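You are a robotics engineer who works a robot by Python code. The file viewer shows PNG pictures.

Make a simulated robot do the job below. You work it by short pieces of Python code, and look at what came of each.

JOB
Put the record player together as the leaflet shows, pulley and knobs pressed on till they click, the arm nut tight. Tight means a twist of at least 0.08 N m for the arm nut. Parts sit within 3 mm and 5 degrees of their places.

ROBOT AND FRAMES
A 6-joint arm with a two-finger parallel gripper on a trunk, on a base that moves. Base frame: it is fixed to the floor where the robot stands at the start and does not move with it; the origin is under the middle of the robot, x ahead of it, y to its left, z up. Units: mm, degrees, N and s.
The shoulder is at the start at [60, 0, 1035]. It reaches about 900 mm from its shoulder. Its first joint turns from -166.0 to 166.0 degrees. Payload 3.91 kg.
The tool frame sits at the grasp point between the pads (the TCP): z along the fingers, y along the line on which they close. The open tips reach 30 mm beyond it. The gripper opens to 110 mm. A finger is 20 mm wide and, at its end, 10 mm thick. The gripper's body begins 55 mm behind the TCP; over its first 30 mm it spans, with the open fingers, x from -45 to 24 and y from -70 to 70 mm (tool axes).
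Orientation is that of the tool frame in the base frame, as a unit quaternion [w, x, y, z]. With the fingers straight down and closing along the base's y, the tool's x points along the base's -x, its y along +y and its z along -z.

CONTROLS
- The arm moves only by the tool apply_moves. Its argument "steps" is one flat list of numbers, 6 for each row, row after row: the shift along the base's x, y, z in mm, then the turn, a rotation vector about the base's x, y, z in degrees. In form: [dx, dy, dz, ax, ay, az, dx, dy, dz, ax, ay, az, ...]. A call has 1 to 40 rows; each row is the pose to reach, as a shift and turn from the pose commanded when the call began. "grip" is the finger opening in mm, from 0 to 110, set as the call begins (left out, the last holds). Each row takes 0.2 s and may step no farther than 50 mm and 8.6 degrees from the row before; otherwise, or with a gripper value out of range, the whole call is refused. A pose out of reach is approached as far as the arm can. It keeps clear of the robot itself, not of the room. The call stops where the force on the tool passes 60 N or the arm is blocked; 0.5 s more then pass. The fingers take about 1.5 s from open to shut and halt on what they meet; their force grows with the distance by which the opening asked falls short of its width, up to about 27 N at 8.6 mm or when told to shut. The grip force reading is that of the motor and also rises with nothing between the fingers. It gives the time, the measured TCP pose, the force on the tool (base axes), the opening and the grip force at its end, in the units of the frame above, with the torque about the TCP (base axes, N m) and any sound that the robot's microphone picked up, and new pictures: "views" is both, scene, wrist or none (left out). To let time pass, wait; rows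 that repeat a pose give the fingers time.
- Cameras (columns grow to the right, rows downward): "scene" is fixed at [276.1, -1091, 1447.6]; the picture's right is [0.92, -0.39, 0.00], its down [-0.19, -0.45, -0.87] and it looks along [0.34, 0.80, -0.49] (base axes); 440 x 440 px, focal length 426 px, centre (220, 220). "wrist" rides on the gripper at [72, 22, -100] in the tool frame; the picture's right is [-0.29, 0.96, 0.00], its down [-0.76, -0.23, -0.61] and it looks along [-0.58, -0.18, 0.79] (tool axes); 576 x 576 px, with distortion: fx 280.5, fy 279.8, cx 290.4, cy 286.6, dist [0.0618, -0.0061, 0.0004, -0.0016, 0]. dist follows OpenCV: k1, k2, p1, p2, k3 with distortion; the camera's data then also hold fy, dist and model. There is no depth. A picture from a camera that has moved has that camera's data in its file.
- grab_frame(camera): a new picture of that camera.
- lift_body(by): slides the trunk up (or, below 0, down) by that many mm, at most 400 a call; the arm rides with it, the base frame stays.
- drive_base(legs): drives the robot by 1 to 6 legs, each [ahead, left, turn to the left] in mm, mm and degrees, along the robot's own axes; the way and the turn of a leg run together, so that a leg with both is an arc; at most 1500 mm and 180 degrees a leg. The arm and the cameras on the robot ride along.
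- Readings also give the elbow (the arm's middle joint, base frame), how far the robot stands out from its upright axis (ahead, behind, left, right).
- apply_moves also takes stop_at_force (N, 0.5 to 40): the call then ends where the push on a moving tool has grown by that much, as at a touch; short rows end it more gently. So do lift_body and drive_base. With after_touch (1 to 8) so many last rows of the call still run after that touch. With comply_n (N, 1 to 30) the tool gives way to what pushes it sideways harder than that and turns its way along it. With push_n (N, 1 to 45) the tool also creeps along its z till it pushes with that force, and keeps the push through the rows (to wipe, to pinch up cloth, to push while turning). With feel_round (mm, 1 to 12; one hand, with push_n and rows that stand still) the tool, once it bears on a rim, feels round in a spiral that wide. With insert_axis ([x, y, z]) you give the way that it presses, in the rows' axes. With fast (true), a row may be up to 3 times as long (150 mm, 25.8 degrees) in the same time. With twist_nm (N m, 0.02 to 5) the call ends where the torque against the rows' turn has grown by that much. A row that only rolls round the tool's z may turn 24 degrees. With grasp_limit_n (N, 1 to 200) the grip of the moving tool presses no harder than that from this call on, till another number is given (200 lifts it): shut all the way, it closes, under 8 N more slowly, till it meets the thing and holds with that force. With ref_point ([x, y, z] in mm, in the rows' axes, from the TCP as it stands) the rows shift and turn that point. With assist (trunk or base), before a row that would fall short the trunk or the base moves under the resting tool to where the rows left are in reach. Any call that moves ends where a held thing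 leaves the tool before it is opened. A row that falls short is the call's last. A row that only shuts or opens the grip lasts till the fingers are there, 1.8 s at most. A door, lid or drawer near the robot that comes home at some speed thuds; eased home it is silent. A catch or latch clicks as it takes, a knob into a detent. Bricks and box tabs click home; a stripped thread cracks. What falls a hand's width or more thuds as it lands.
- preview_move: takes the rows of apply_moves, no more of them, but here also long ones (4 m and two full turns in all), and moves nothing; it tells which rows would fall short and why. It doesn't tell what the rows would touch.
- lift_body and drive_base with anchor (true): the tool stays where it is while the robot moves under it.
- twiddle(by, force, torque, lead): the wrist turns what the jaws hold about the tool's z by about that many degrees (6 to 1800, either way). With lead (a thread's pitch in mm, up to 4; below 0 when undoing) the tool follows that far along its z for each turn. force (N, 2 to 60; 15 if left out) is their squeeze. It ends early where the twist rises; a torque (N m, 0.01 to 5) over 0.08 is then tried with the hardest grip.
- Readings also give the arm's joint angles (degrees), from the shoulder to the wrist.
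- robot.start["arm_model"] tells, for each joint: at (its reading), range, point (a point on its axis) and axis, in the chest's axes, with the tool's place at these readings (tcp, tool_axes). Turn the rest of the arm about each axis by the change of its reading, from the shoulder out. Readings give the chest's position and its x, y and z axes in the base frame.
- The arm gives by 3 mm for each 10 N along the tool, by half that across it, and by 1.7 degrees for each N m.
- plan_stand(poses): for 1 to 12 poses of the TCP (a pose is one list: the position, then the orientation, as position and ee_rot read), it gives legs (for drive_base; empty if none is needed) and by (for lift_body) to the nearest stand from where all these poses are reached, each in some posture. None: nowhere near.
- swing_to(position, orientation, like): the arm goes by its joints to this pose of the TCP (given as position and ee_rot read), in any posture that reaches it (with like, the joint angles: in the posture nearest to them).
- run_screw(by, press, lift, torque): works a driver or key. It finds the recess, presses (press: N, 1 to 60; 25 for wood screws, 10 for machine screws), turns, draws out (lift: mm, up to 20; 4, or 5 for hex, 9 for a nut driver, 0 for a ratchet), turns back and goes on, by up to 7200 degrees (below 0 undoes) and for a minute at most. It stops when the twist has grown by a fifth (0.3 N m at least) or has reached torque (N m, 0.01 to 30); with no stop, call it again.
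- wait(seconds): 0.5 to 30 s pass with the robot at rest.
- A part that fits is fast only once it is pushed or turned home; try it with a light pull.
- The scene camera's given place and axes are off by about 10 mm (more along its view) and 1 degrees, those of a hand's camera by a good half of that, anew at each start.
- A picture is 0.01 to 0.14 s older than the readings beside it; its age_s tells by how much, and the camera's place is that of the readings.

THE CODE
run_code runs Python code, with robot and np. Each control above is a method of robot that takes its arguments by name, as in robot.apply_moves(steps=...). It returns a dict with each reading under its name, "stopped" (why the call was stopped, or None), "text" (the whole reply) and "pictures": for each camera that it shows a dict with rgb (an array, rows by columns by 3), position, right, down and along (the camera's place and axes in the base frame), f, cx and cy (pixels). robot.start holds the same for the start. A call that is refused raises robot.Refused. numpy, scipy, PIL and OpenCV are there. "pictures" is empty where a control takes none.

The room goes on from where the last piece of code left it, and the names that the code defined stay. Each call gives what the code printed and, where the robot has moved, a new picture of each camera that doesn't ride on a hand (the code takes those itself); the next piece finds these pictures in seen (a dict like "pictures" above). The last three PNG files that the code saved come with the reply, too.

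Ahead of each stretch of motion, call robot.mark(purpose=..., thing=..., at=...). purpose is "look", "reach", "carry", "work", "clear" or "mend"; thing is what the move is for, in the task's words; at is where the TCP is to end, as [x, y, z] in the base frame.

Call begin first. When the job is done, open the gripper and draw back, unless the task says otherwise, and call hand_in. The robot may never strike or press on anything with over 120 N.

Request:
begin()

```text
The code runs in /workdir/runs/start0.
time_s: 0.0
position: [183.2, -353.3, 1073.3]
ee_rot: [-0.001, 0.0, 1.0, 0.0]
contact_force: [-0.7, -0.1, -0.4]
moment: [-0.01, 0.03, -0.01]
finger_gap: 110.2
grip_force: 0.0
joint angles: [70.8, 13.7, 0.0, 91.6, 0.0, 74.7, -70.8]
elbow: [80.7, -57.0, 1394.1]
trunk travel left (down, up): [-475.0, 115.0]
robot x, y, heading: [2.0, -1.1, 0.0]
stands out: [296.0, 296.0, 296.0, 423.0]
chest position: [-0.4, -1.3, 1034.5]
chest axes: [[1.0, 0.0, 0.0001], [0.0, 1.0, 0.0002], [-0.0001, -0.0002, 1.0]]
at 0 s; pictures: scene
```

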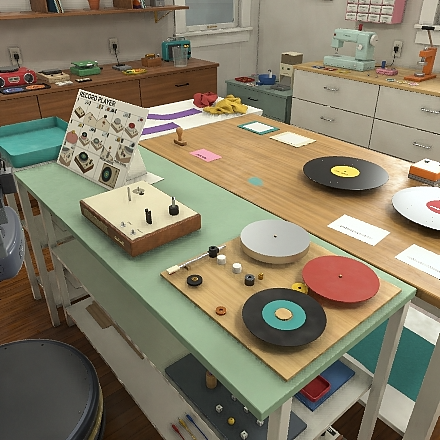

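```python
from PIL import Image
import cv2, os
print(robot.start.keys())
for k,v in robot.start.items():
    if k not in('pictures','text'): print(k,v)
s=robot.grab_frame(camera='scene')
print(s.keys())
p=s['pictures']['scene']
print({k:v for k,v in p.items() if k!='rgb'})
Image.fromarray(p['rgb']).resize((1320,1320),Image.LANCZOS).save('s.png')
w=robot.grab_frame(camera='wrist')['pictures']['wrist']
print({k:v for k,v in w.items() if k!='rgb'})
Image.fromarray(w['rgb']).resize((1152,1152),Image.LANCZOS).save('w.png')
```

```text
dict_keys(['stopped', 'text', 'time_s', 'position', 'ee_rot', 'contact_force', 'moment', 'finger_gap', 'grip_force', 'joint angles', 'elbow', 'trunk travel left (down, up)', 'robot x, y, heading', 'stands out', 'chest position', 'chest axes', 'pictures', 'arm_model'])
stopped None
time_s 0.0
position [183.2, -353.3, 1073.3]
ee_rot [-0.001, 0.0, 1.0, 0.0]
contact_force [-0.7, -0.1, -0.4]
moment [-0.01, 0.03, -0.01]
finger_gap 110.2
grip_force 0.0
joint angles [70.8, 13.7, 0.0, 91.6, 0.0, 74.7, -70.8]
elbow [80.7, -57.0, 1394.1]
trunk travel left (down, up) [-475.0, 115.0]
robot x, y, heading [2.0, -1.1, 0.0]
stands out [296.0, 296.0, 296.0, 423.0]
chest position [-0.4, -1.3, 1034.5]
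chest axes [[1.0, 0.0, 0.0001], [0.0, 1.0, 0.0002], [-0.0001, -0.0002, 1.0]]
arm_model {'at': [70.75, 13.75, 0.0, 91.56, 0.0, 74.7, -70.76], 'range': [[-164.0, 164.0], [-84.0, 118.0], [0.0, 0.0], [2.0, 152.0], [-164.0, 164.0], [-115.0, 115.0], [-172.0, 172.0]], 'point': [[60.0, 0.2, -165.5], [60.1, 0.2, 0.2], [68.6, -24.3, 106.2], [79.0, -53.9, 360.9], [110.6, -144.3, 303.6], [183.2, -352.4, 243.3], [183.2, -352.4, 173.3]], 'axis': [[-0.0001, -0.0002, -1.0], [0.9441, 0.3296, -0.0001], [0.0, 0.0, 0.0], [0.9441, 0.3296, -0.0001], [0.3179, -0.9107, -0.2638], [0.9441, 0.3296, -0.0002], [-0.0001, -0.0002, -1.0]], 'slides': [False, False, False, False, False, False, False], 'tcp': [183.2, -352.4, 38.3], 'tool_axes': [[-1.0, -0.0001, 0.0001], [-0.0001, 1.0, -0.0002], [-0.0001, -0.0002, -1.0]]}
dict_keys(['stopped', 'text', 'taken', 'pictures'])
{'position': array([  276.1, -1091. ,  1447.6]), 'right': array([ 0.9188, -0.3947,  0.    ]), 'down': array([-0.1938, -0.4511, -0.8712]), 'along': array([ 0.3439,  0.8004, -0.491 ]), 'f': 426.5, 'cx': 220.0, 'cy': 220.0, 'age_s': 0.049}
{'position': array([ 111.3, -331.5, 1171.4]), 'right': array([0.2909, 0.9568, 0.001 ]), 'down': array([ 0.7601, -0.2318,  0.607 ]), 'along': array([ 0.581 , -0.1758, -0.7947]), 'f': 280.5, 'cx': 290.4, 'cy': 286.6, 'fy': 279.8, 'dist': array([ 0.0618, -0.0061,  0.0004, -0.0016,  0.    ]), 'model': 'radial', 'age_s': 0.024}
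at 0 s; pictures: s.png, w.png
```

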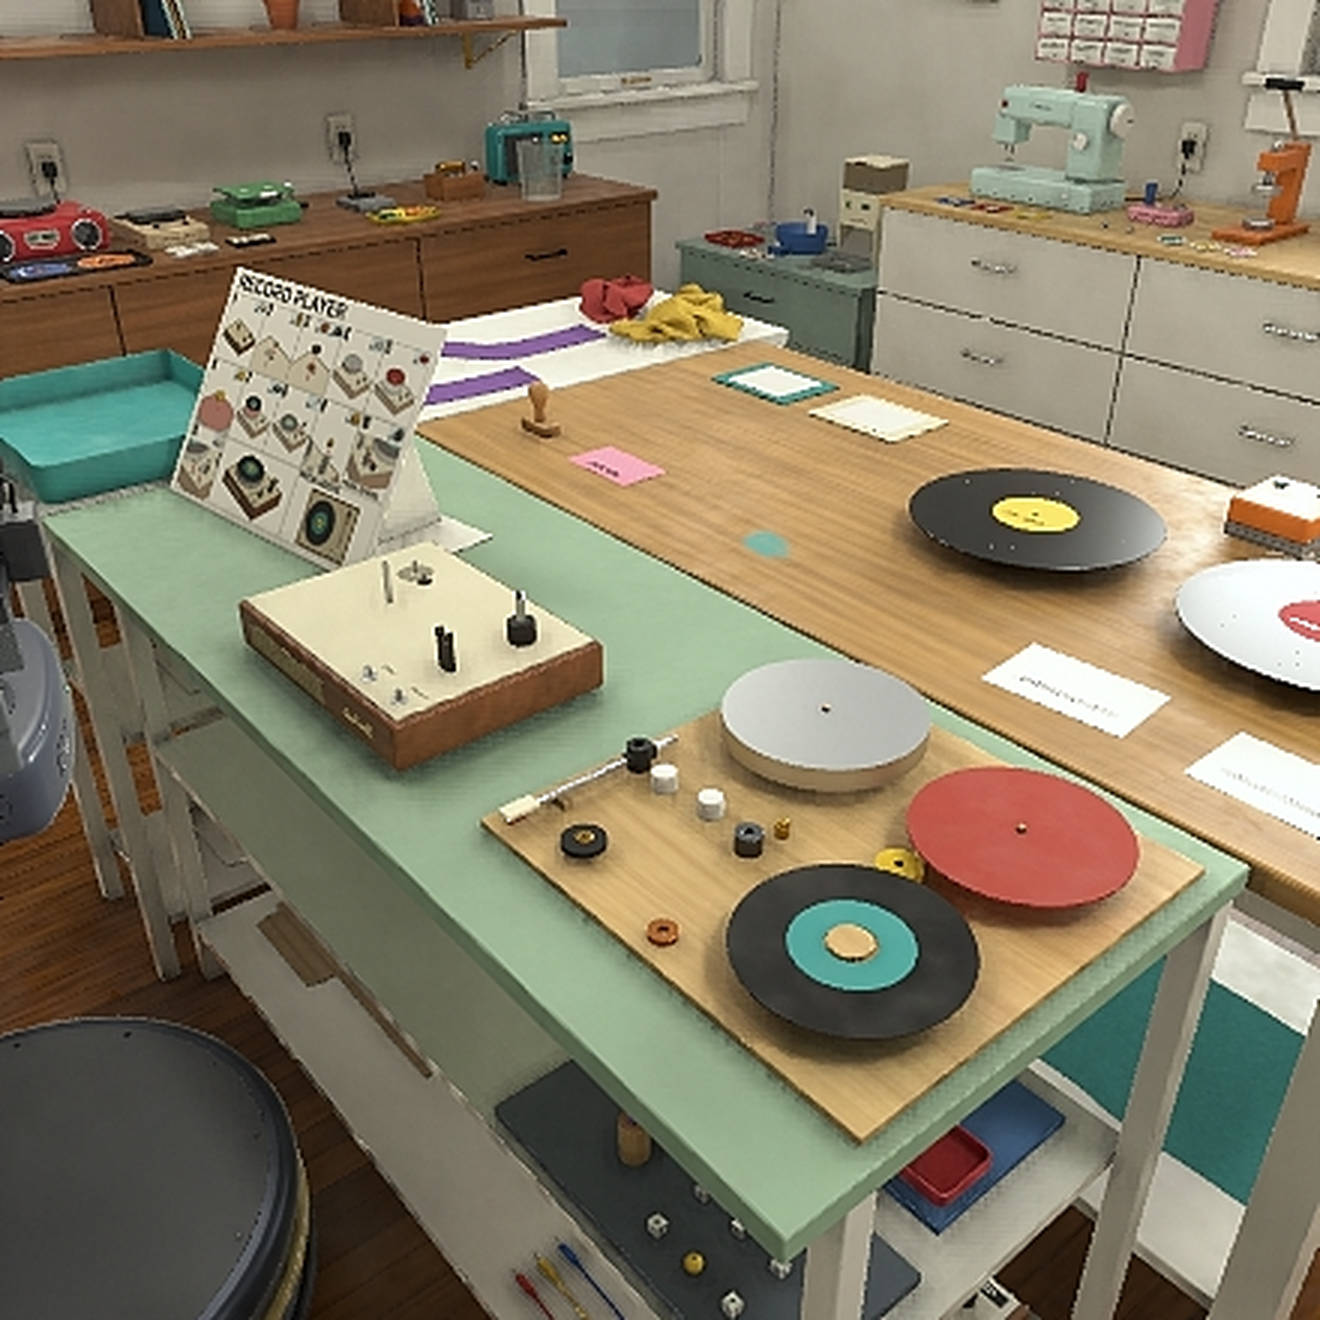

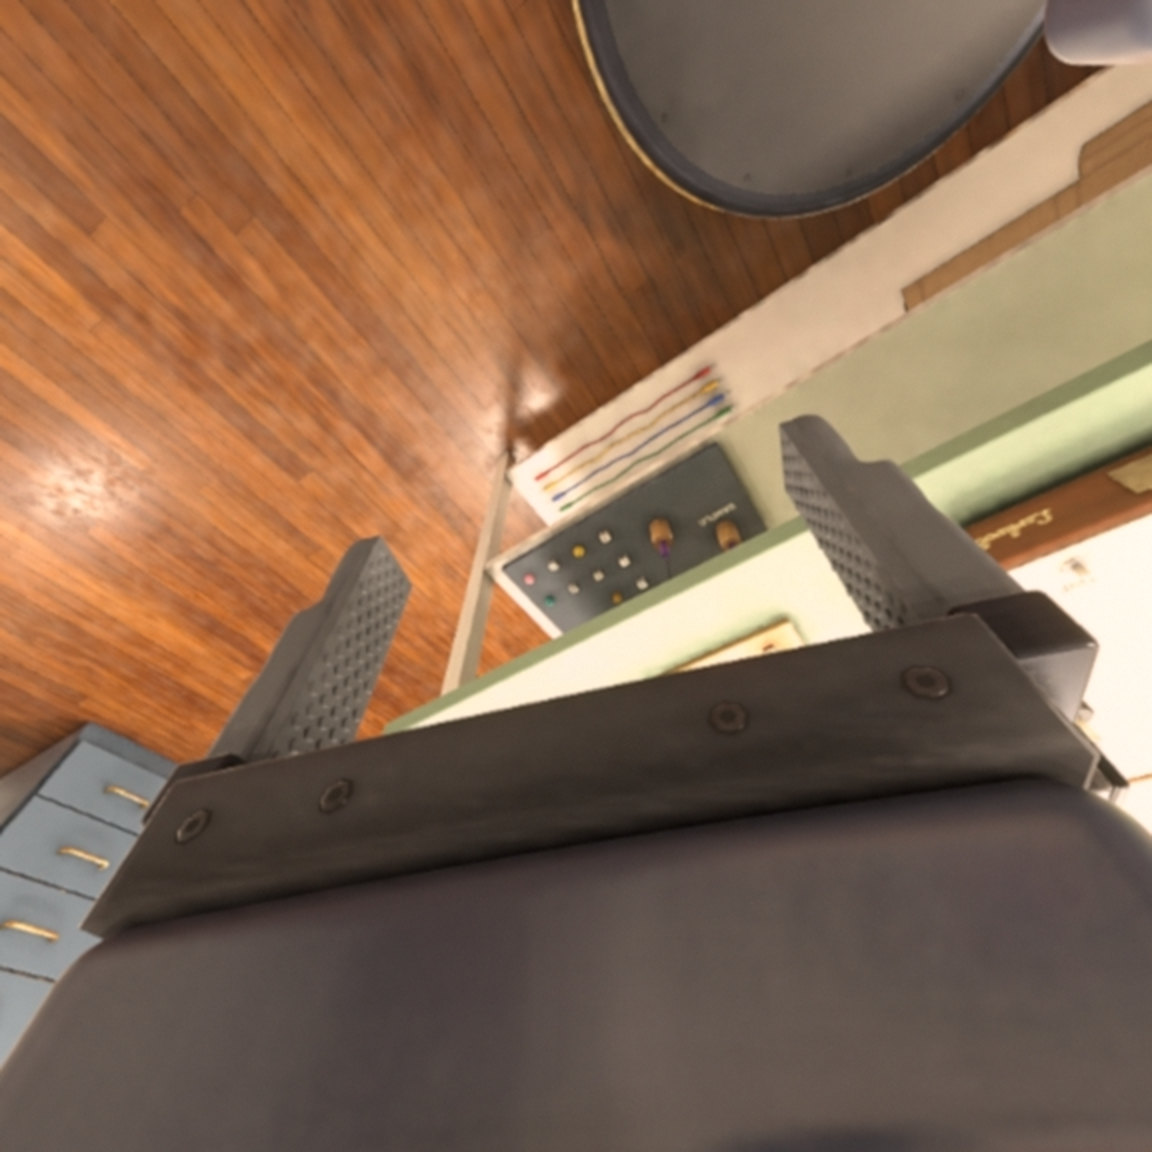

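```python
S0=robot.grab_frame(camera='scene')['pictures']['scene']
def crop(p,box,k,name):
    im=Image.fromarray(p['rgb'] if isinstance(p,dict) else p).crop(box)
    im.resize((im.width*k,im.height*k),Image.BICUBIC).save(name)
crop(S0,(50,80,170,200),10,'a.png')
crop(S0,(70,170,210,270),9,'b.png')
crop(S0,(150,210,410,390),5,'c.png')
```

```text
at 0 s; pictures: a.png, b.png, c.png
```

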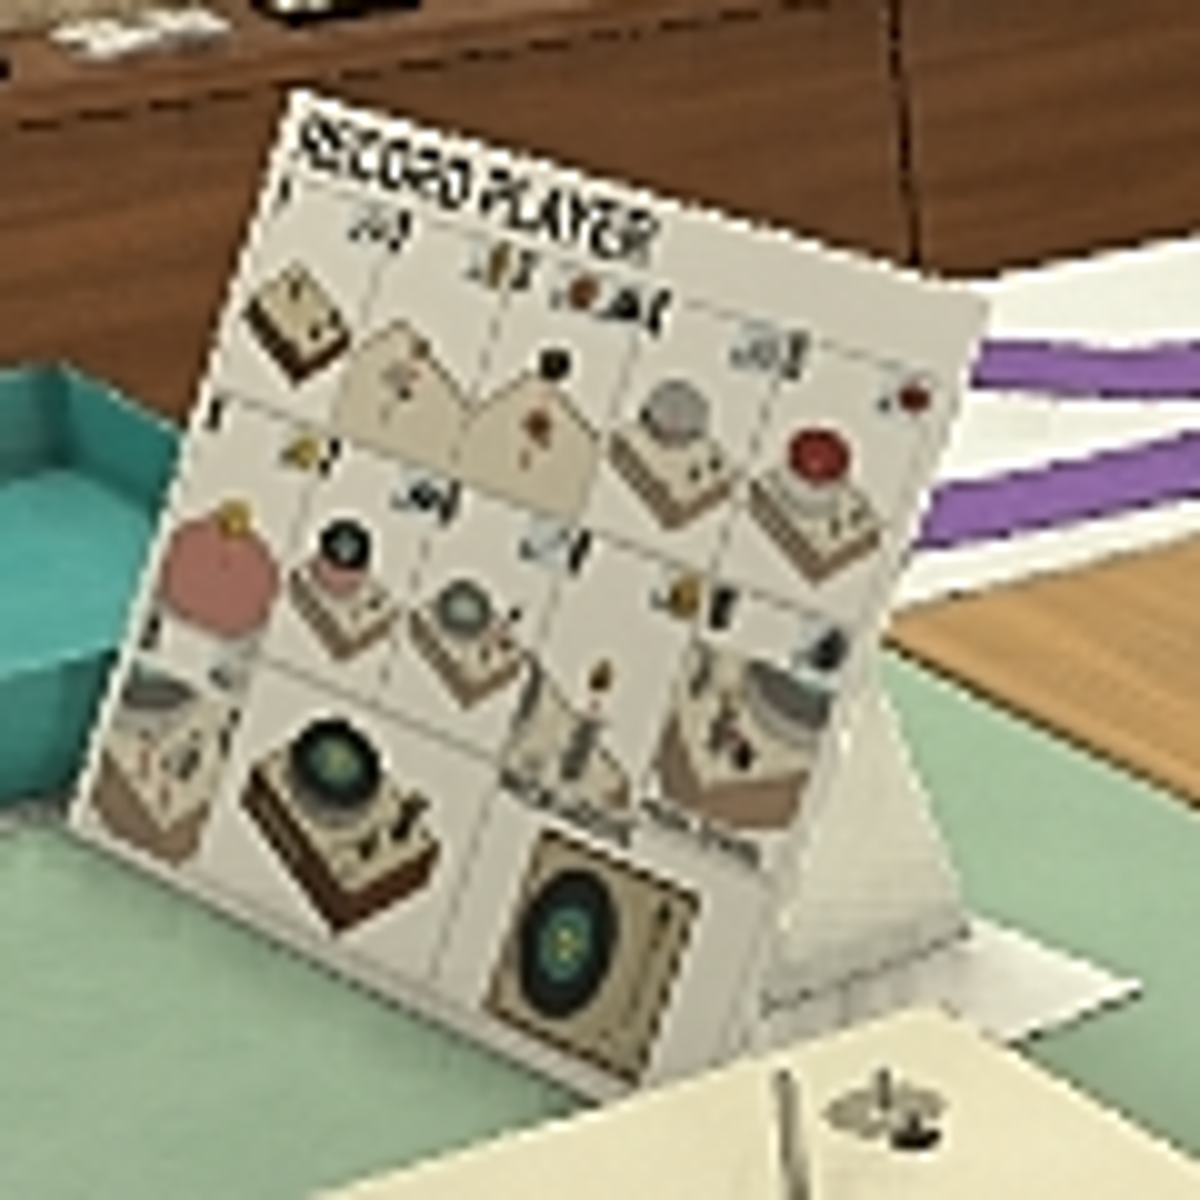

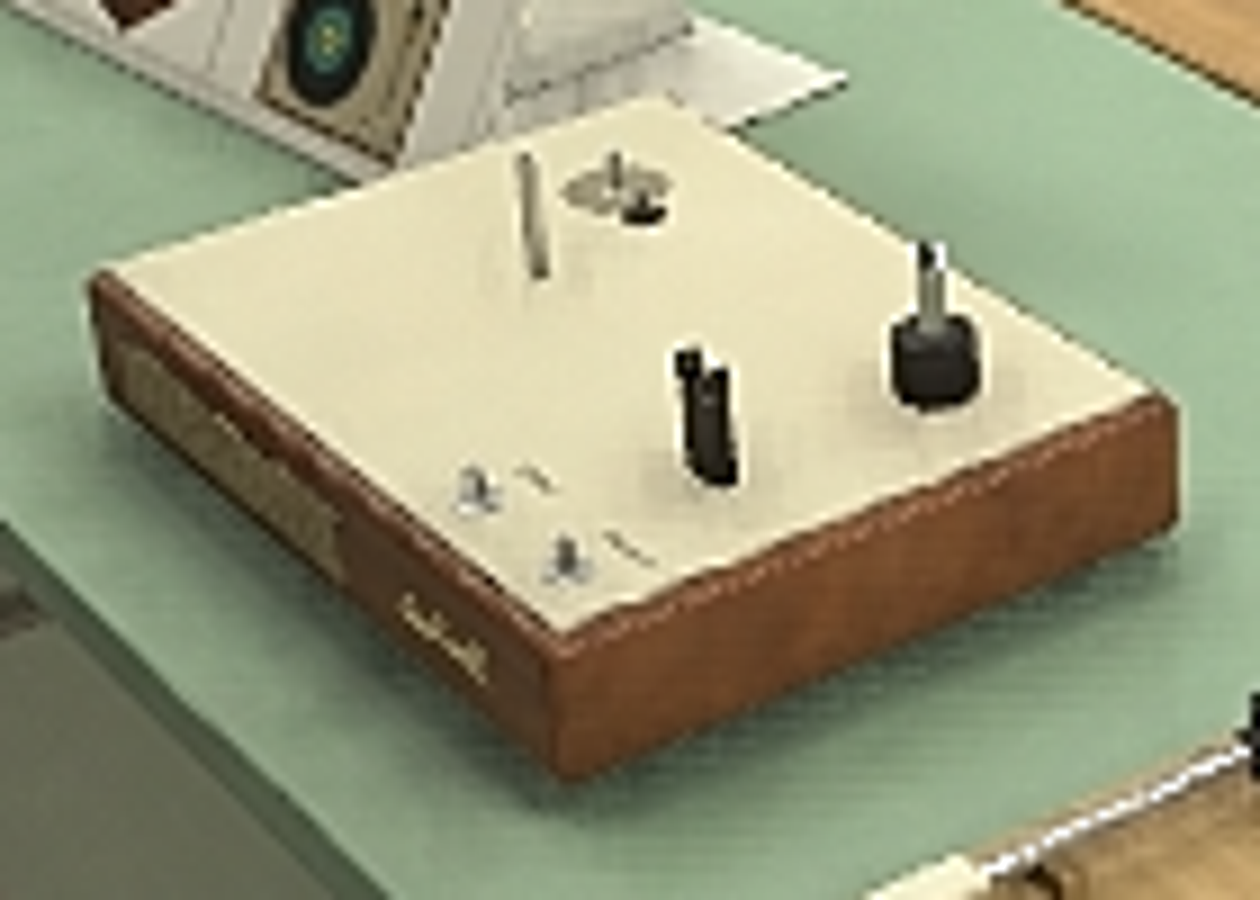

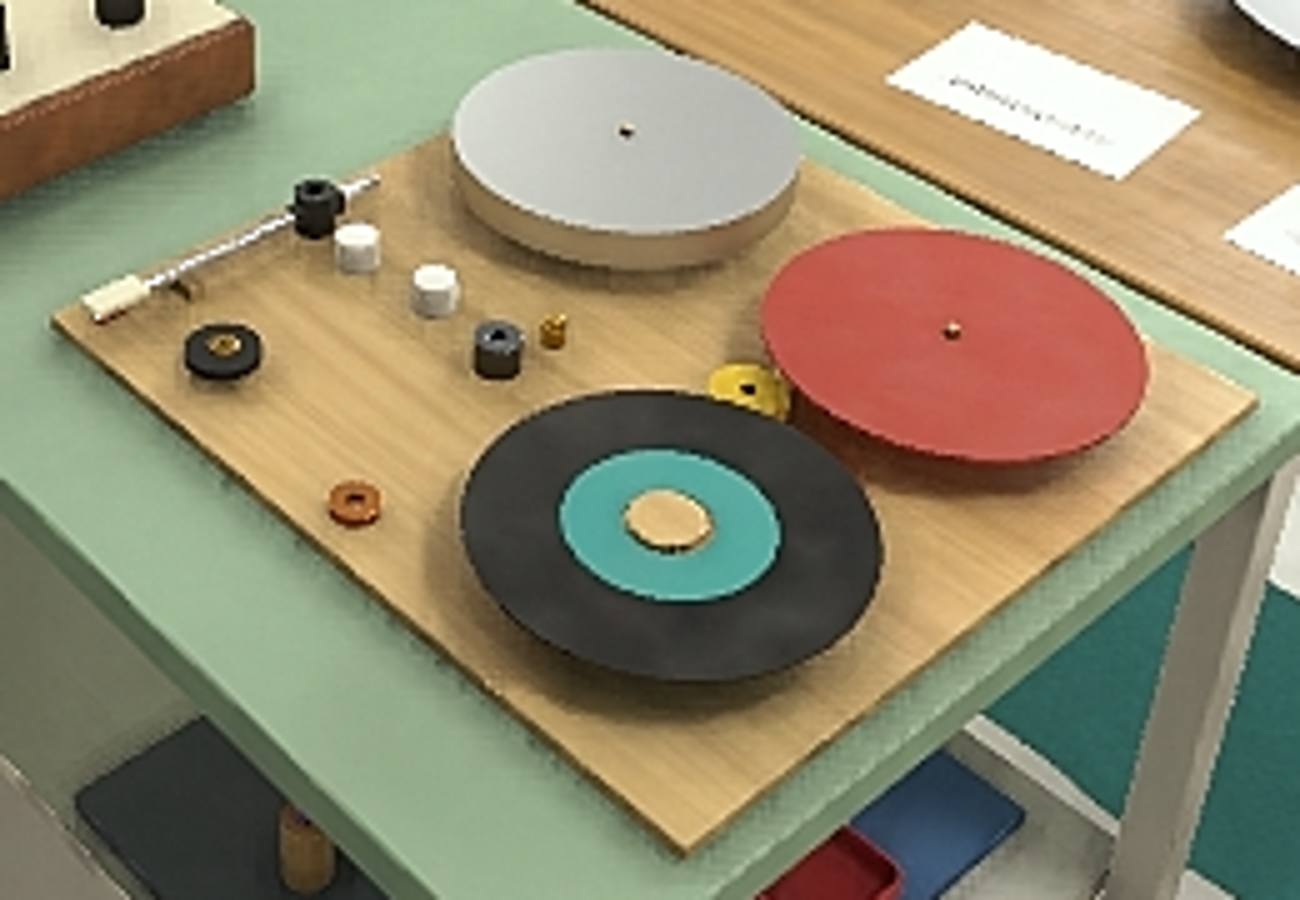

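```python
from scipy.spatial.transform import Rotation as Rot
W0=w
def ray(p,u,v):
    if 'dist' in p:
        K=np.array([[p['f'],0,p['cx']],[0,p['fy'],p['cy']],[0,0,1]])
        x,y=cv2.undistortPoints(np.array([[[u,v]]],float),K,np.array(p['dist'],float))[0,0]
    else: x,y=(u-p['cx'])/p['f'],(v-p['cy'])/p['f']
    d=x*np.array(p['right'])+y*np.array(p['down'])+np.array(p['along'])
    return np.array(p['position'],float),d/np.linalg.norm(d)
def onz(p,u,v,z):
    o,d=ray(p,u,v); return o+d*(z-o[2])/d[2]
def tri(obs):
    A=np.zeros((3,3));b=np.zeros(3);rs=[]
    for p,u,v in obs:
        o,d=ray(p,u,v);M=np.eye(3)-np.outer(d,d);A+=M;b+=M@o;rs.append((o,M))
    x=np.linalg.solve(A,b)
    return x,[round(float(np.linalg.norm(M@(x-o))),2) for o,M in rs]
def proj(p,X):
    X=np.atleast_2d(np.array(X,float))-p['position']
    x=X@p['right']/(X@p['along']);y=X@p['down']/(X@p['along'])
    if 'dist' in p:
        k1,k2,p1,p2,k3=p['dist'];r2=x*x+y*y;g=1+k1*r2+k2*r2**2+k3*r2**3
        x,y=x*g+2*p1*x*y+p2*(r2+2*x*x),y*g+p1*(r2+2*y*y)+2*p2*x*y
    return np.stack([x*p['f']+p['cx'],y*p.get('fy',p['f'])+p['cy']],1)
np.set_printoptions(precision=1,suppress=True)
print('board corner',tri([(S0,160.3,274),(W0,395,310)]))
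print('knob shaft',tri([(S0,132.9,232.5),(W0,537.5,284)]))
print('table corner',tri([(S0,262.5,413),(W0,193,366)]))
for z in (780,800,820,840):
  print(z,[onz(S0,u/3,v/3,z) for u,v in [(482,823),(860,1138),(1203,873),(790,1240),(1248,872),(45,520),(170,487),(360,583),(397,770),(600,685)]])
```

```text
board corner (array([ 474.8, -253.9,  814.8]), [2.44, 2.44])
knob shaft (array([454.3, -64.6, 837. ]), [0.33, 0.33])
table corner (array([ 534.2, -677.7,  790.6]), [0.0, 0.0])
780 [array([ 488.4, -206.2,  780. ]), array([ 615.5, -624.8,  780. ]), array([1012.5, -505.5,  780. ]), array([ 539.4, -672.2,  780. ]), array([1047.4, -519.1,  780. ]), array([147. , 662.8, 780. ]), array([308.7, 720.3, 780. ]), array([489.4, 309.6, 780. ]), array([439.3, -96.8, 780. ]), array([666.4, -26.4, 780. ])]
800 [array([ 482. , -232.7,  800. ]), array([ 605.4, -638.7,  800. ]), array([ 990.4, -523.1,  800. ]), array([ 531.5, -684.7,  800. ]), array([1024.3, -536.2,  800. ]), array([150.9, 610.3, 800. ]), array([307.7, 666. , 800. ]), array([483. , 267.6, 800. ]), array([ 434.5, -126.6,  800. ]), array([654.7, -58.3, 800. ])]
820 [array([ 475.6, -259.2,  820. ]), array([ 595.2, -652.7,  820. ]), array([ 968.4, -540.6,  820. ]), array([ 523.6, -697.3,  820. ]), array([1001.2, -553.4,  820. ]), array([154.7, 557.8, 820. ]), array([306.8, 611.7, 820. ]), array([476.6, 225.7, 820. ]), array([ 429.6, -156.4,  820. ]), array([643. , -90.2, 820. ])]
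840 [array([ 469.3, -285.7,  840. ]), array([ 585. , -666.7,  840. ]), array([ 946.3, -558.1,  840. ]), array([ 515.7, -709.8,  840. ]), array([ 978.1, -570.5,  840. ]), array([158.6, 505.2, 840. ]), array([305.8, 557.5, 840. ]), array([470.2, 183.7, 840. ]), array([ 424.7, -186.1,  840. ]), array([ 631.3, -122.1,  840. ])]
at 0 s; pictures: none, as the robot has not moved
```

```python
from scipy.optimize import least_squares
# leaflet corners in scene px
LC=[(50+293/10-.5,80+90/10-.5),(50+992/10-.5,80+298/10-.5),(50+68/10-.5,80+828/10-.5)]
def lf(x):
    o=np.array([x[0],x[1],805]);a,t,Wd,H=x[2:]
    e1=np.array([np.cos(a),np.sin(a),0]);n=np.array([-e1[1],e1[0],0]);e2=n*np.sin(t)+np.array([0,0,np.cos(t)])
    return o,e1,e2,Wd,H
def res(x):
    o,e1,e2,Wd,H=lf(x)
    P=proj(S0,[o+e2*H,o+e2*H+e1*Wd,o])
    r=(P-np.array(LC)).ravel()
    a,b=proj(S0,[o,o+e1*Wd]);d=(b-a)/np.linalg.norm(b-a);q=np.array([109.5,190.3])-a
    c=proj(S0,[o+e2*H+e1*Wd])[0];d2=(b-c)/np.linalg.norm(b-c);q2=np.array([121.5,182])-c
    return np.r_[r,d[0]*q[1]-d[1]*q[0],d2[0]*q2[1]-d2[1]*q2[0]]
r=least_squares(res,[307,645,-1.15,.4,430,300]);print(r.x,np.degrees(r.x[2:4]),r.fun)
LO,Le1,Le2,LW,LH=lf(r.x);Lc=LO+Le1*LW/2+Le2*LH/2;Ln=np.cross(Le1,Le2);print(Lc,Ln)
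for nm,u,v,z in [('spindle',389,601,850),('motor',412,573,850),('pivot',521,638,850),('rest',447,668,850),('k1',369,675,850),('k2',399,698,850),('pl_fl',243,603,850),('pl_fr',396,725,850),('pl_br',601,643,850),('pl_bl',428,541,850),
 ('hub',641,755,830),('head',520,808,825),('knobA',664,785,815),('knobB',711,812,815),('cw',749,848,815),('brass',782,834,815),('idler',584,842,822),('washer',662,932,818),('platter',826,708,850),('mat',1021,828,850),('record',851,942,850),('adapter',899,864,825)]:
    print(nm,onz(S0,u/3-.33,v/3-.33,z))
```

```text
[303.8 658.9  -1.2   0.5 438.  307.3] [-67.1  30.4] [ 0.8  0.3 -0.9 -0.3 -0.7 -0.4 -0.1  0.9]
[460.6 487.4 937.6] [-0.8 -0.3  0.5]
spindle [485.4 111.  850. ]
motor [523.4 168.  850. ]
pivot [586.4 -20.3 850. ]
rest [504.1 -49.6 850. ]
k1 [433.8 -33.8 850. ]
k2 [449.9 -85.9 850. ]
pl_fl [345.6 166.1 850. ]
pl_fr [ 437.  -130.1  850. ]
pl_br [655.  -60.9 850. ]
pl_bl [560.5 244.3 850. ]
hub [ 627.  -230.4  830. ]
head [ 508.2 -256.7  825. ]
knobA [ 635.9 -260.2  815. ]
knobB [ 656.3 -311.5  815. ]
cw [ 663.6 -367.4  815. ]
brass [ 696.5 -361.5  815. ]
idler [ 542.1 -316.6  822. ]
washer [ 559.  -434.4  818. ]
platter [ 796.3 -253.5  850. ]
mat [ 846.4 -468.   850. ]
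record [ 659.5 -528.1  850. ]
adapter [ 755.1 -442.5  825. ]
at 0 s; pictures: none, as the robot has not moved
```

```python
R0=np.diag([-1.,1,-1])
def Rz(a): return Rot.from_euler('z',a,degrees=True).as_matrix()
def Ry(a): return Rot.from_euler('y',a,degrees=True).as_matrix()
def Rx(a): return Rot.from_euler('x',a,degrees=True).as_matrix()
def RT(yaw,tilt=0,roll=0): return Rz(yaw)@Ry(-tilt)@R0@Rz(roll)
def q2R(q): return Rot.from_quat([q[1],q[2],q[3],q[0]]).as_matrix()
def R2q(R):
    q=Rot.from_matrix(R).as_quat(); return [float(q[3]),float(q[0]),float(q[1]),float(q[2])]
ST=dict(last=robot.start)
CMD=dict(p=np.array(robot.start['position'],float),R=q2R(robot.start['ee_rot']))
Rs=q2R(robot.start['ee_rot']);ps=np.array(robot.start['position'])
CAM_t=Rs.T@(W0['position']-ps);CAM_R=Rs.T@np.stack([W0['right'],W0['down'],W0['along']],1)
print(CAM_t,np.round(CAM_R,3).tolist())
def fakecam(p,R):
    c=dict(W0);c['position']=np.array(p)+R@CAM_t;M=R@CAM_R;c['right'],c['down'],c['along']=M.T;return c
def plan(wps,vmax=42.,wmax=7.5,blend=True,p0=None,R0_=None,ease=True):
    """wps: list of (pos,R). returns rows relative to the commanded pose"""
    P=[CMD['p'] if p0 is None else np.array(p0,float)];Rr=[CMD['R'] if R0_ is None else R0_]
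    for p,R in wps: P.append(np.array(p,float));Rr.append(Rr[-1] if R is None else R)
    D=[]
    for i in range(len(P)-1):
        rv=Rot.from_matrix(Rr[i+1]@Rr[i].T).as_rotvec()
        c=max(np.linalg.norm(P[i+1]-P[i])/vmax,np.degrees(np.linalg.norm(rv))/wmax,1e-3)
        n=max(2,int(np.ceil(c*20)))
        for k in range(n): D.append((P[i]+(P[i+1]-P[i])*k/n,Rot.from_rotvec(rv*k/n).as_matrix()@Rr[i],c/n))
    s=np.r_[0,np.cumsum([d[2] for d in D])];DP=np.array([d[0] for d in D]+[P[-1]]);DR=[d[1] for d in D]+[Rr[-1]]
    L=s[-1]
    n=int(np.ceil(L+(1 if ease and L>2 else 0)));n=max(n,1)
    wts=np.ones(n)
    if ease and L>2: wts[0]=.5;wts[-1]=.5
    ss=np.cumsum(wts)/wts.sum()*L
    rows=[]
    for j,x in enumerate(ss):
        i=min(np.searchsorted(s,x-1e-9),len(s)-1)
        pp=np.array([np.interp(x,s,DP[:,k]) for k in range(3)])
        if j==n-1: pp=P[-1];i=len(s)-1
        rows.append(np.r_[pp-P[0],np.degrees(Rot.from_matrix(DR[i]@Rr[0].T).as_rotvec())])
    return np.array(rows)
def show(r):
    print('t',r['time_s'],'p',r['position'],'F',r['contact_force'],'M',r['moment'],'gap',r['finger_gap'],'gf',r['grip_force'],'J',r['joint angles'],'| stop:',r['stopped'])
    for l in r['text'].split('\n'):
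        if not any(l.startswith(k) for k in ('time_s','position','ee_rot','contact_force','moment','finger_gap','grip_force','joint angles','elbow','trunk travel','robot x','stands out','chest')): print('   >',l)
def run(rows,**kw):
    rows=np.atleast_2d(np.array(rows,float))
    r=robot.apply_moves(steps=[float(x) for x in rows.ravel()],**kw);ST['last']=r
    pm=np.array(r['position']);Rm=q2R(r['ee_rot'])
    pc=CMD['p']+rows[-1,:3];Rc=Rot.from_rotvec(np.radians(rows[-1,3:])).as_matrix()@CMD['R']
    if r['stopped'] or any(k in kw for k in('push_n','comply_n','ref_point')): CMD['p'],CMD['R']=pm,Rm
    else: CMD['p'],CMD['R']=pc,Rc
    show(r);print('   cmd-meas',CMD['p']-pm,np.degrees(Rot.from_matrix(CMD['R']@Rm.T).as_rotvec()))
    return r
def go(wps,vmax=42.,wmax=7.5,**kw): return run(plan(wps,vmax,wmax),**kw)
def prev(wps,**kw):
    r=robot.preview_move(steps=[float(x) for x in plan(wps,**kw).ravel()]);print(r['text']);return r
PICS={}
def wp(name,k=2):
    p=robot.grab_frame(camera='wrist')['pictures']['wrist'];p=dict(p);p['tcp']=np.array(ST['last']['position']);p['R']=q2R(ST['last']['ee_rot']);PICS[name]=p
    Image.fromarray(p['rgb']).resize((576*k,576*k),Image.BICUBIC).save(name+'.png');return p
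Rl=RT(18,42)
camp=Lc+290*np.array([-0.76,-0.30,0.58]);pl=camp-Rl@CAM_t;print(pl)
c=fakecam(pl,Rl);im=W0['rgb'].copy()
for a in np.linspace(0,1,6):
    for pts in ([LO+Le1*LW*a+Le2*LH*b for b in np.linspace(0,1,10)],[LO+Le1*LW*b+Le2*LH*a for b in np.linspace(0,1,10)]):
        cv2.polylines(im,[proj(c,pts).astype(np.int32)],False,(0,0,255),1)
Image.fromarray(im).save('a.png')
prev([((370,-120,1090),RT(0,10)),((400,120,1100),RT(10,25)),(pl,Rl)])
```

```text
[ 72.1  21.8 -98. ] [[-0.291, -0.759, -0.583], [0.957, -0.232, -0.176], [-0.002, -0.609, 0.794]]
[ 360.2  416.5 1081.2]
every row is in reach
at 0 s; pictures: scene, a.png
```

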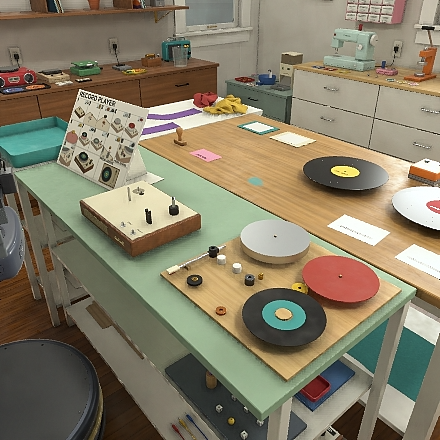

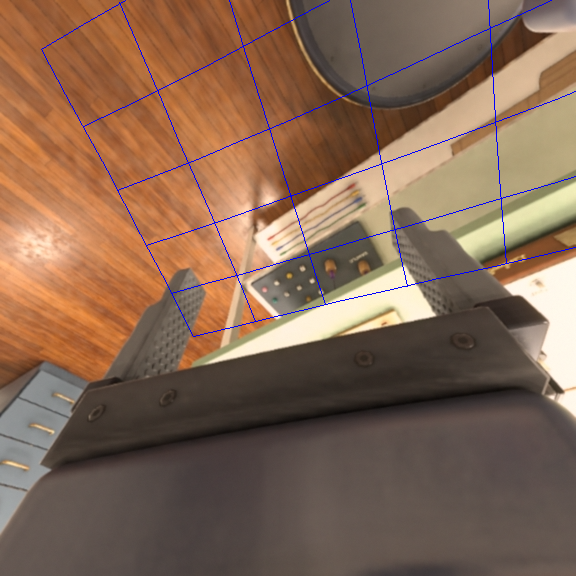

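```python
MASK=np.zeros((576,576),np.uint8)
cv2.fillPoly(MASK,[np.array([(0,520),(42,465),(85,385),(105,378),(150,305),(185,267),(207,293),(178,370),(435,316),(392,245),(388,207),(410,206),(450,230),(505,295),(550,320),(576,410),(576,576),(0,576)])],1)
M2=np.pad(1-MASK,1);DT=cv2.distanceTransform(M2,cv2.DIST_L2,3)[1:-1,1:-1]
G=np.array([LO+Le1*LW*a+Le2*LH*b for a in np.linspace(0.02,.98,15) for b in np.linspace(0.03,.9,9)])
best=[]
rng=np.random.default_rng(0)
for i in range(20000):
    yaw,tilt,roll=rng.uniform(10,45),rng.uniform(20,50),rng.uniform(-25,25)
    d=rng.uniform(240,360);v=Ln+rng.normal(0,.12,3);v/=np.linalg.norm(v)
    R=RT(yaw,tilt,roll);p=Lc+d*v-R@CAM_t
    uv=proj(fakecam(p,R),G).round().astype(int)
    if (uv<0).any() or (uv>575).any(): continue
    if DT[uv[:,1],uv[:,0]].min()<8: continue
    best.append((d,yaw,tilt,roll,p))
best.sort(key=lambda b:b[0])
for b in best[:12]: print(np.array(b[:4]),b[4],(b[4]-Lc)@Ln)
```

```text
at 0 s; pictures: none, as the robot has not moved
```

```python
best=[]
for i in range(30000):
    yaw,tilt,roll=rng.uniform(10,45),rng.uniform(20,50),rng.uniform(-25,25)
    d=rng.uniform(280,380);v=Ln+rng.normal(0,.15,3);v/=np.linalg.norm(v)
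    R=RT(yaw,tilt,roll);p=Lc+d*v-R@CAM_t
    uv=proj(fakecam(p,R),G).round().astype(int)
    ok=((uv>=0)&(uv<=575)).all(1);u2=uv.clip(0,575)
    bad=(~ok|(DT[u2[:,1],u2[:,0]]<4)).sum()
    best.append((bad+d/20,bad,d,yaw,tilt,roll,p))
best.sort(key=lambda b:b[0])
for b in best[:12]: print(np.array(b[:6]),b[6],(b[6]-Lc)@Ln)
b=best[0];c=fakecam(b[6],RT(*b[3:6]));im=W0['rgb'].copy()
for a in np.linspace(0,1,6):
    for pts in ([LO+Le1*LW*a+Le2*LH*b for b in np.linspace(0,1,10)],[LO+Le1*LW*b+Le2*LH*a for b in np.linspace(0,1,10)]):
        cv2.polylines(im,[proj(c,pts).astype(np.int32)],False,(0,0,255),1)
Image.fromarray(im).save('a.png')
```

```text
[ 20.9   2.  378.2  12.3  22.6 -21.7] [ 303.3  576.1 1143.6] 199.4816087350666
[ 21.8   3.  376.2  13.2  33.3 -24.2] [ 281.9  518.  1136.8] 232.47280878829824
[ 21.8   3.  376.6  22.6  31.8 -22.2] [ 282.7  474.3 1135.4] 245.85098497409706
[ 21.8   3.  377.   35.5  38.  -15.6] [ 264.6  431.5 1107. ] 260.20561533750094
[ 21.9   3.  378.7  40.1  22.2 -13.4] [ 316.9  448.  1158.8] 239.3449495948611
[ 22.4   4.  369.   29.8  36.8 -23.7] [ 257.9  446.7 1088.2] 250.91355366346076
[ 22.5   5.  350.2  20.5  29.3 -23.3] [ 303.7  495.5 1120.2] 214.32757122131906
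[ 22.6   6.  332.   20.7  36.9 -19.9] [ 300.7  477.7 1089.8] 207.2745284657231
[ 22.6   4.  372.2  29.4  29.9 -16.1] [ 287.6  453.  1126.8] 244.78668217124246
[ 22.6   4.  372.8  26.9  27.5 -18.2] [ 275.2  489.  1121. ] 239.5748447757483
[ 22.7   4.  374.1  20.7  33.7 -21.5] [ 279.2  509.9 1134.6] 236.2138223418848
[ 22.8   4.  375.1  31.4  41.6 -11.6] [ 265.   433.  1105.6] 258.7289627680417
at 0 s; pictures: a.png
```

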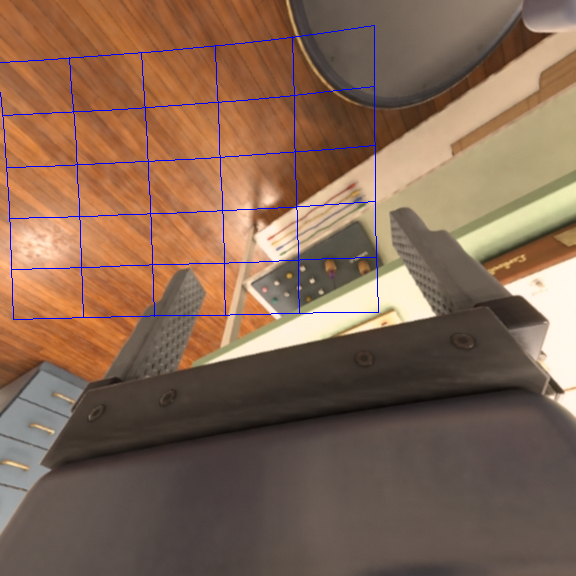

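```python
pl=np.array([305,455,1088.]);Rl=RT(26,36,-17)
robot.mark(purpose='look',thing='leaflet',at=pl.tolist())
go([((330,-230,1078),RT(-3,3)),((400,-60,1080),RT(0,6,-3))])
wp('p1')
go([((400,150,1085),RT(10,17,-8)),(pl,Rl)])
p=wp('leaf1')
Image.fromarray(p['rgb'][:380][::-1,::-1]).resize((576*3,380*3),Image.LANCZOS).save('a.png')
```

```text
t 2.5 p [402.2, -62.4, 1081.3] F [0.2, -1.3, 0.4] M [0.0, -0.02, -0.03] gap 110.2 gf 0.1 J [10.9, 6.0, 0.0, 98.9, 1.2, 69.1, -14.1] | stop: None
   > joints allow a turn about the tool's z of: [180.0, -150.0]
   cmd-meas [-2.2  2.4 -1.3] [0.1 0.1 0.2]
t 6.6 p [304.5, 453.7, 1090.5] F [0.3, 0.0, -0.2] M [-0.01, 0.02, -0.01] gap 110.2 gf 0.0 J [-71.2, 22.2, 0.0, 84.8, -32.6, 50.5, 44.2] | stop: None
   > joints allow a turn about the tool's z of: [120.0, -210.0]
   cmd-meas [ 0.5  1.3 -2.5] [-0.2  0.1 -0.1]
at 7 s; pictures: scene, p1.png, leaf1.png, a.png
```

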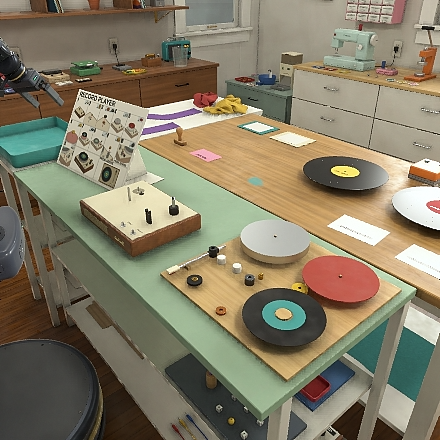

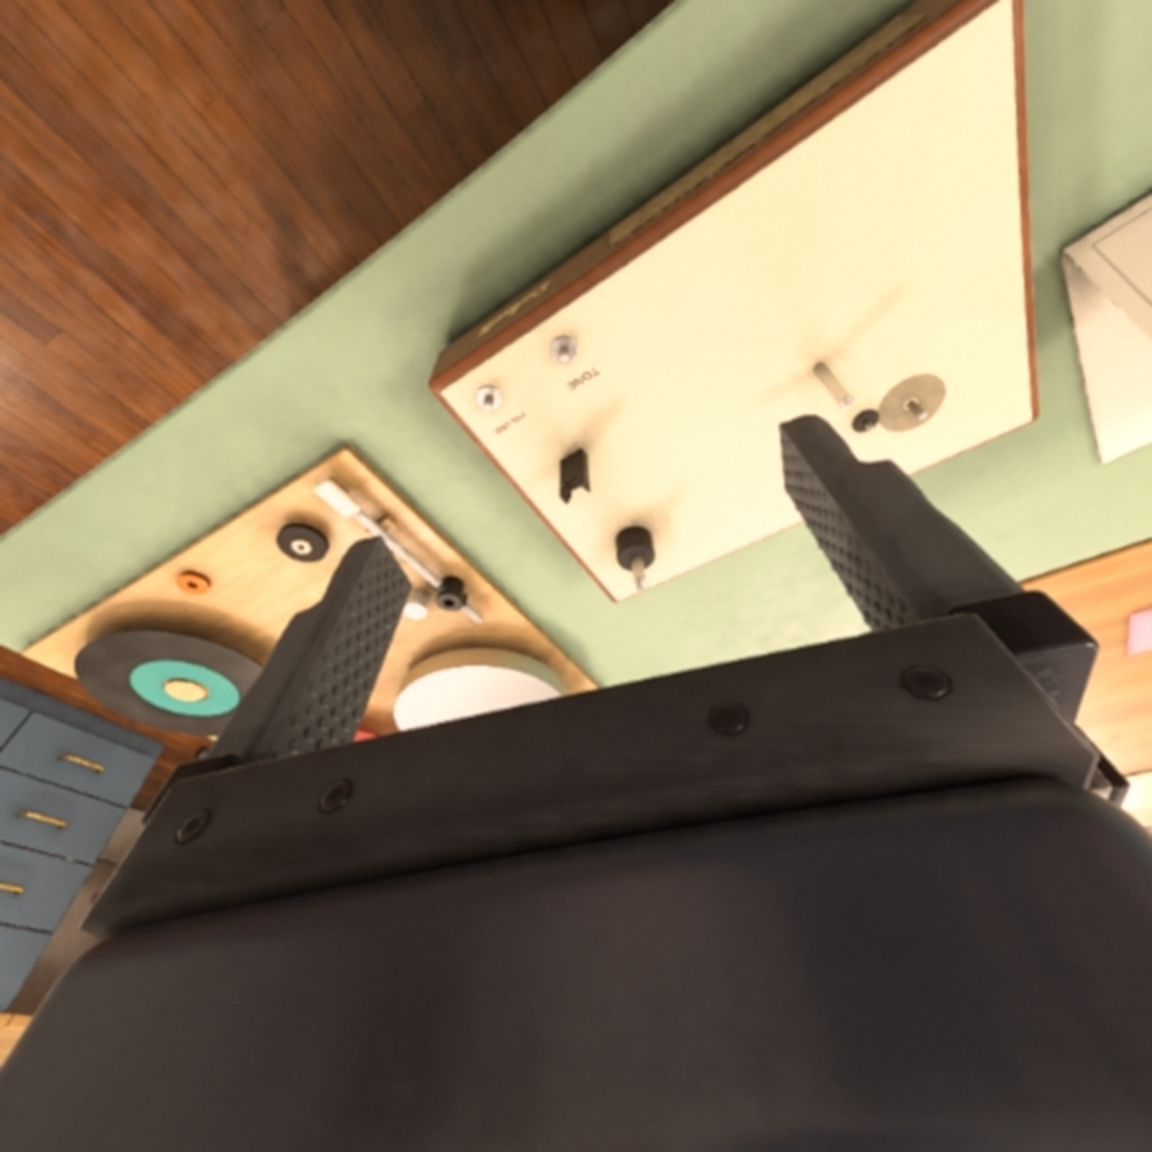

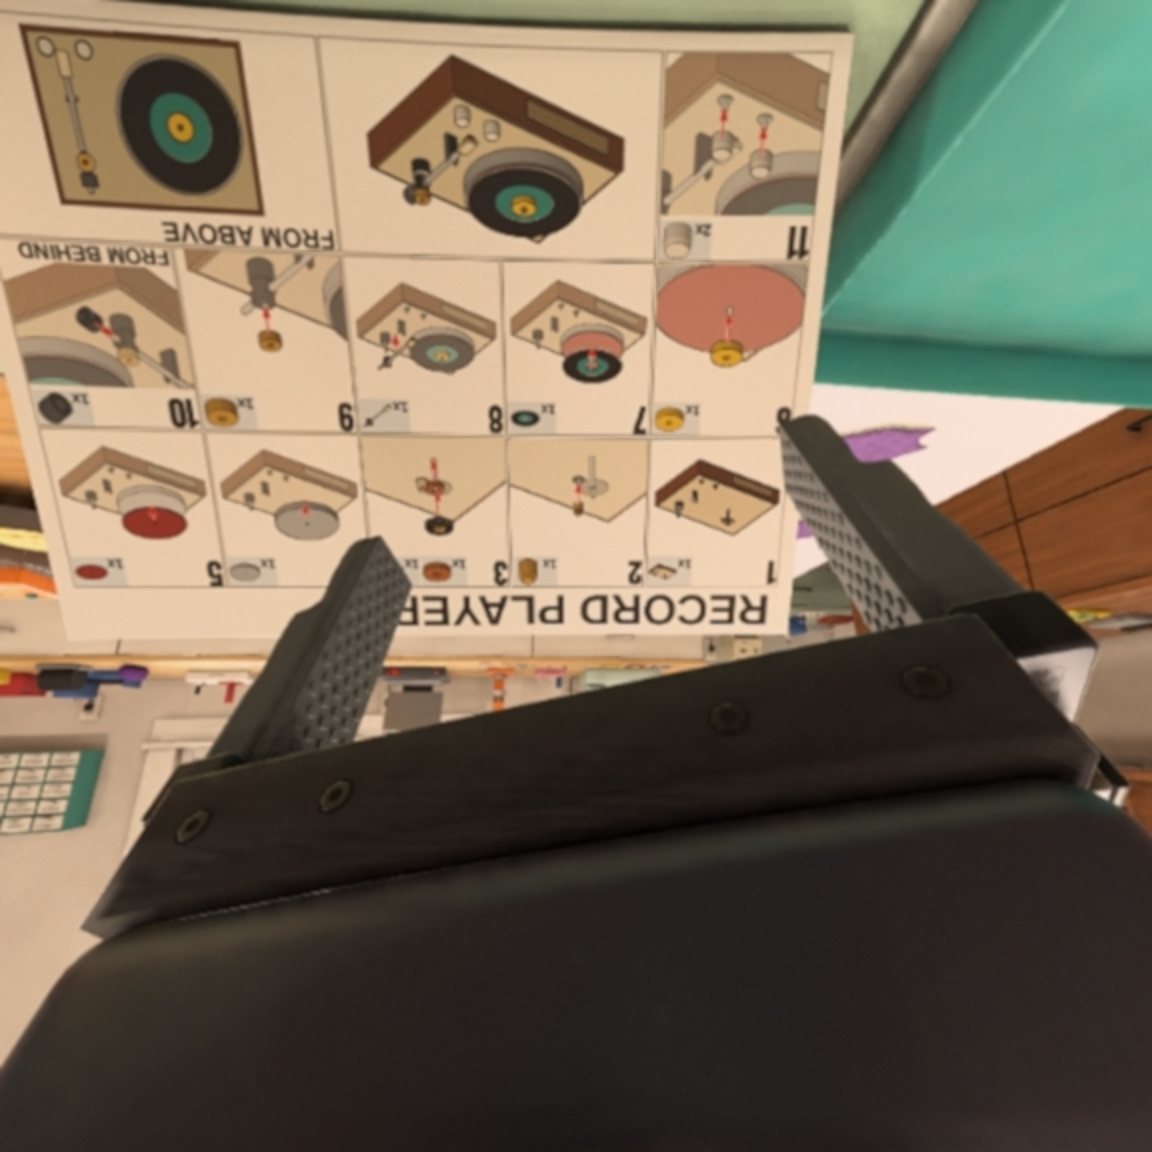

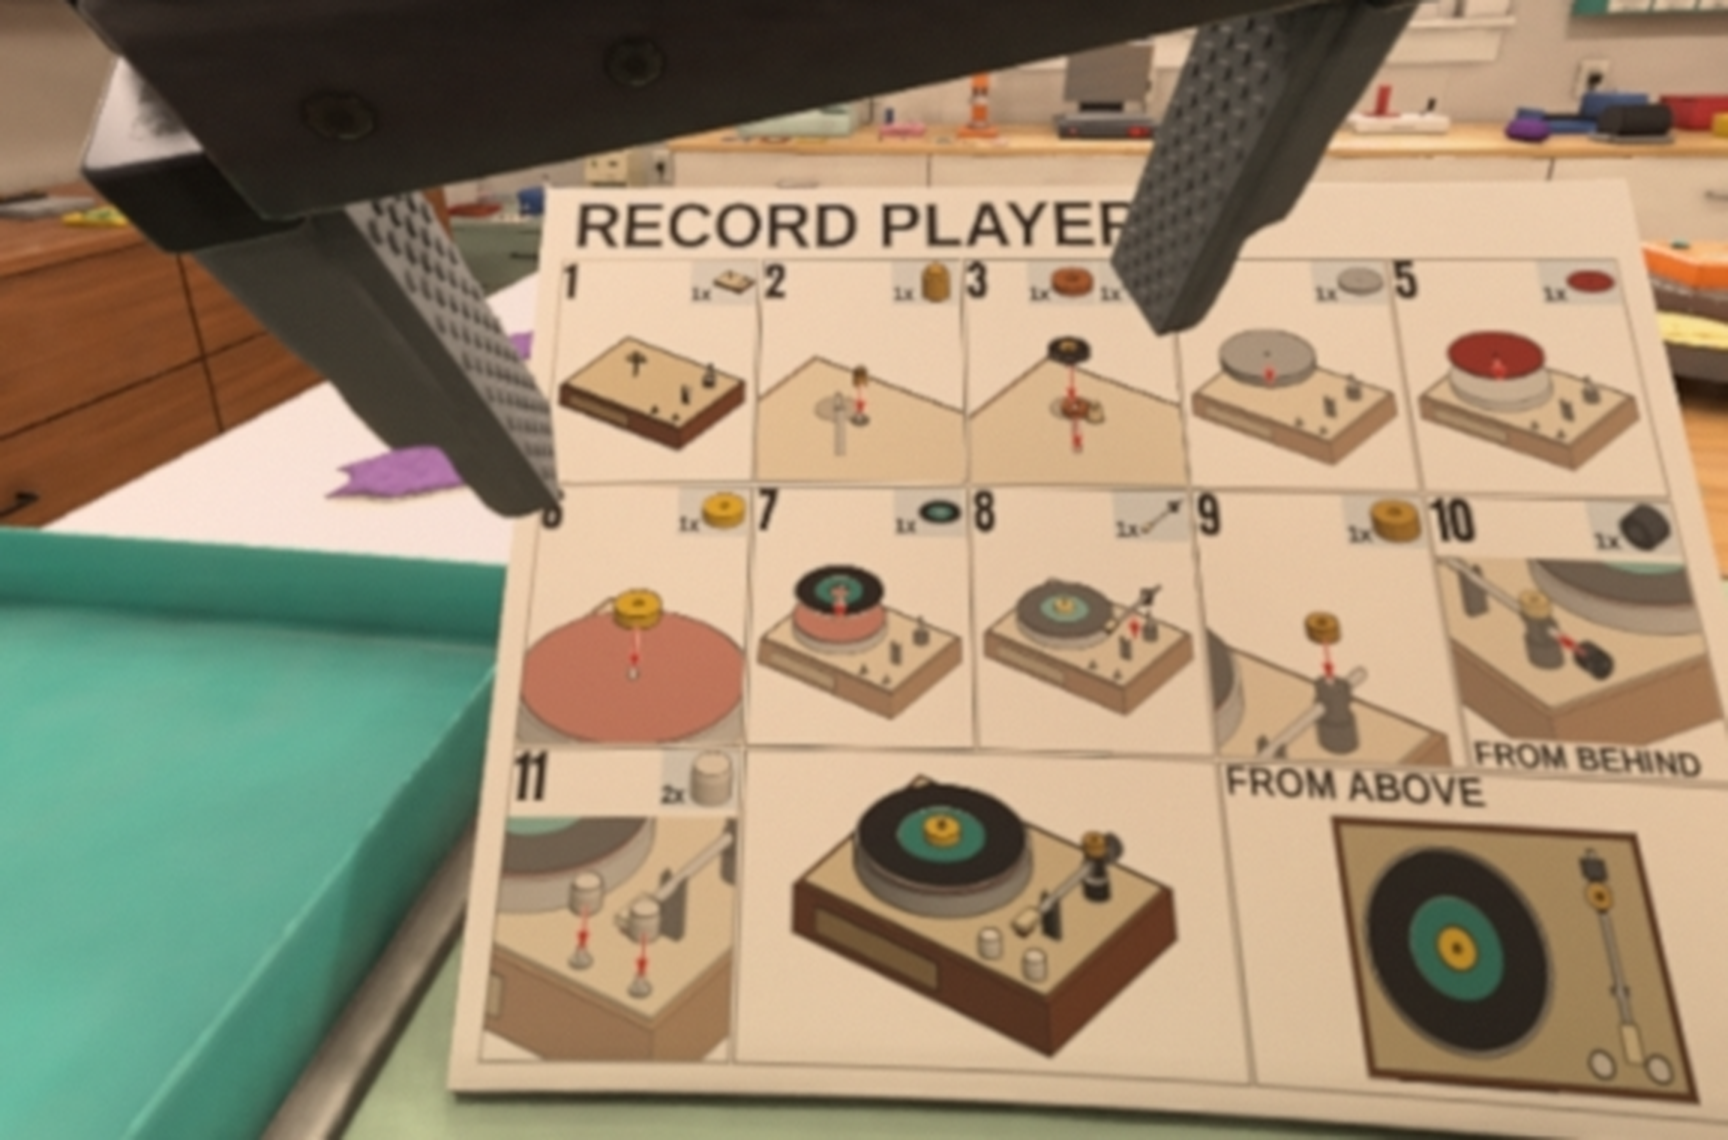

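```python
def avgpic(cam='wrist',n=4):
    ps=[robot.grab_frame(camera=cam)['pictures'][cam] for _ in range(n)]
    p=dict(ps[-1]);p['rgb']=np.mean([q['rgb'].astype(float) for q in ps],0).round().astype(np.uint8);return p
def sharp(im,s=1.0,a=1.2):
    f=im.astype(np.float32);return np.clip(f+a*(f-cv2.GaussianBlur(f,(0,0),s)),0,255).astype(np.uint8)
L1=avgpic(n=6);PICS['leaf1']['rgb']=L1['rgb']
im=sharp(L1['rgb'])[:380][::-1,::-1]
def cr(im,box,k,name):
    c=Image.fromarray(np.ascontiguousarray(im)).crop(box);c.resize((c.width*k,c.height*k),Image.LANCZOS).save(name)
cr(im,(248,84,400,164),10,'a.png')
cr(im,(392,160,576,262),8,'b.png')
cr(im,(150,245,576,372),4,'c.png')
```

```text
at 7 s; pictures: a.png, b.png, c.png
```

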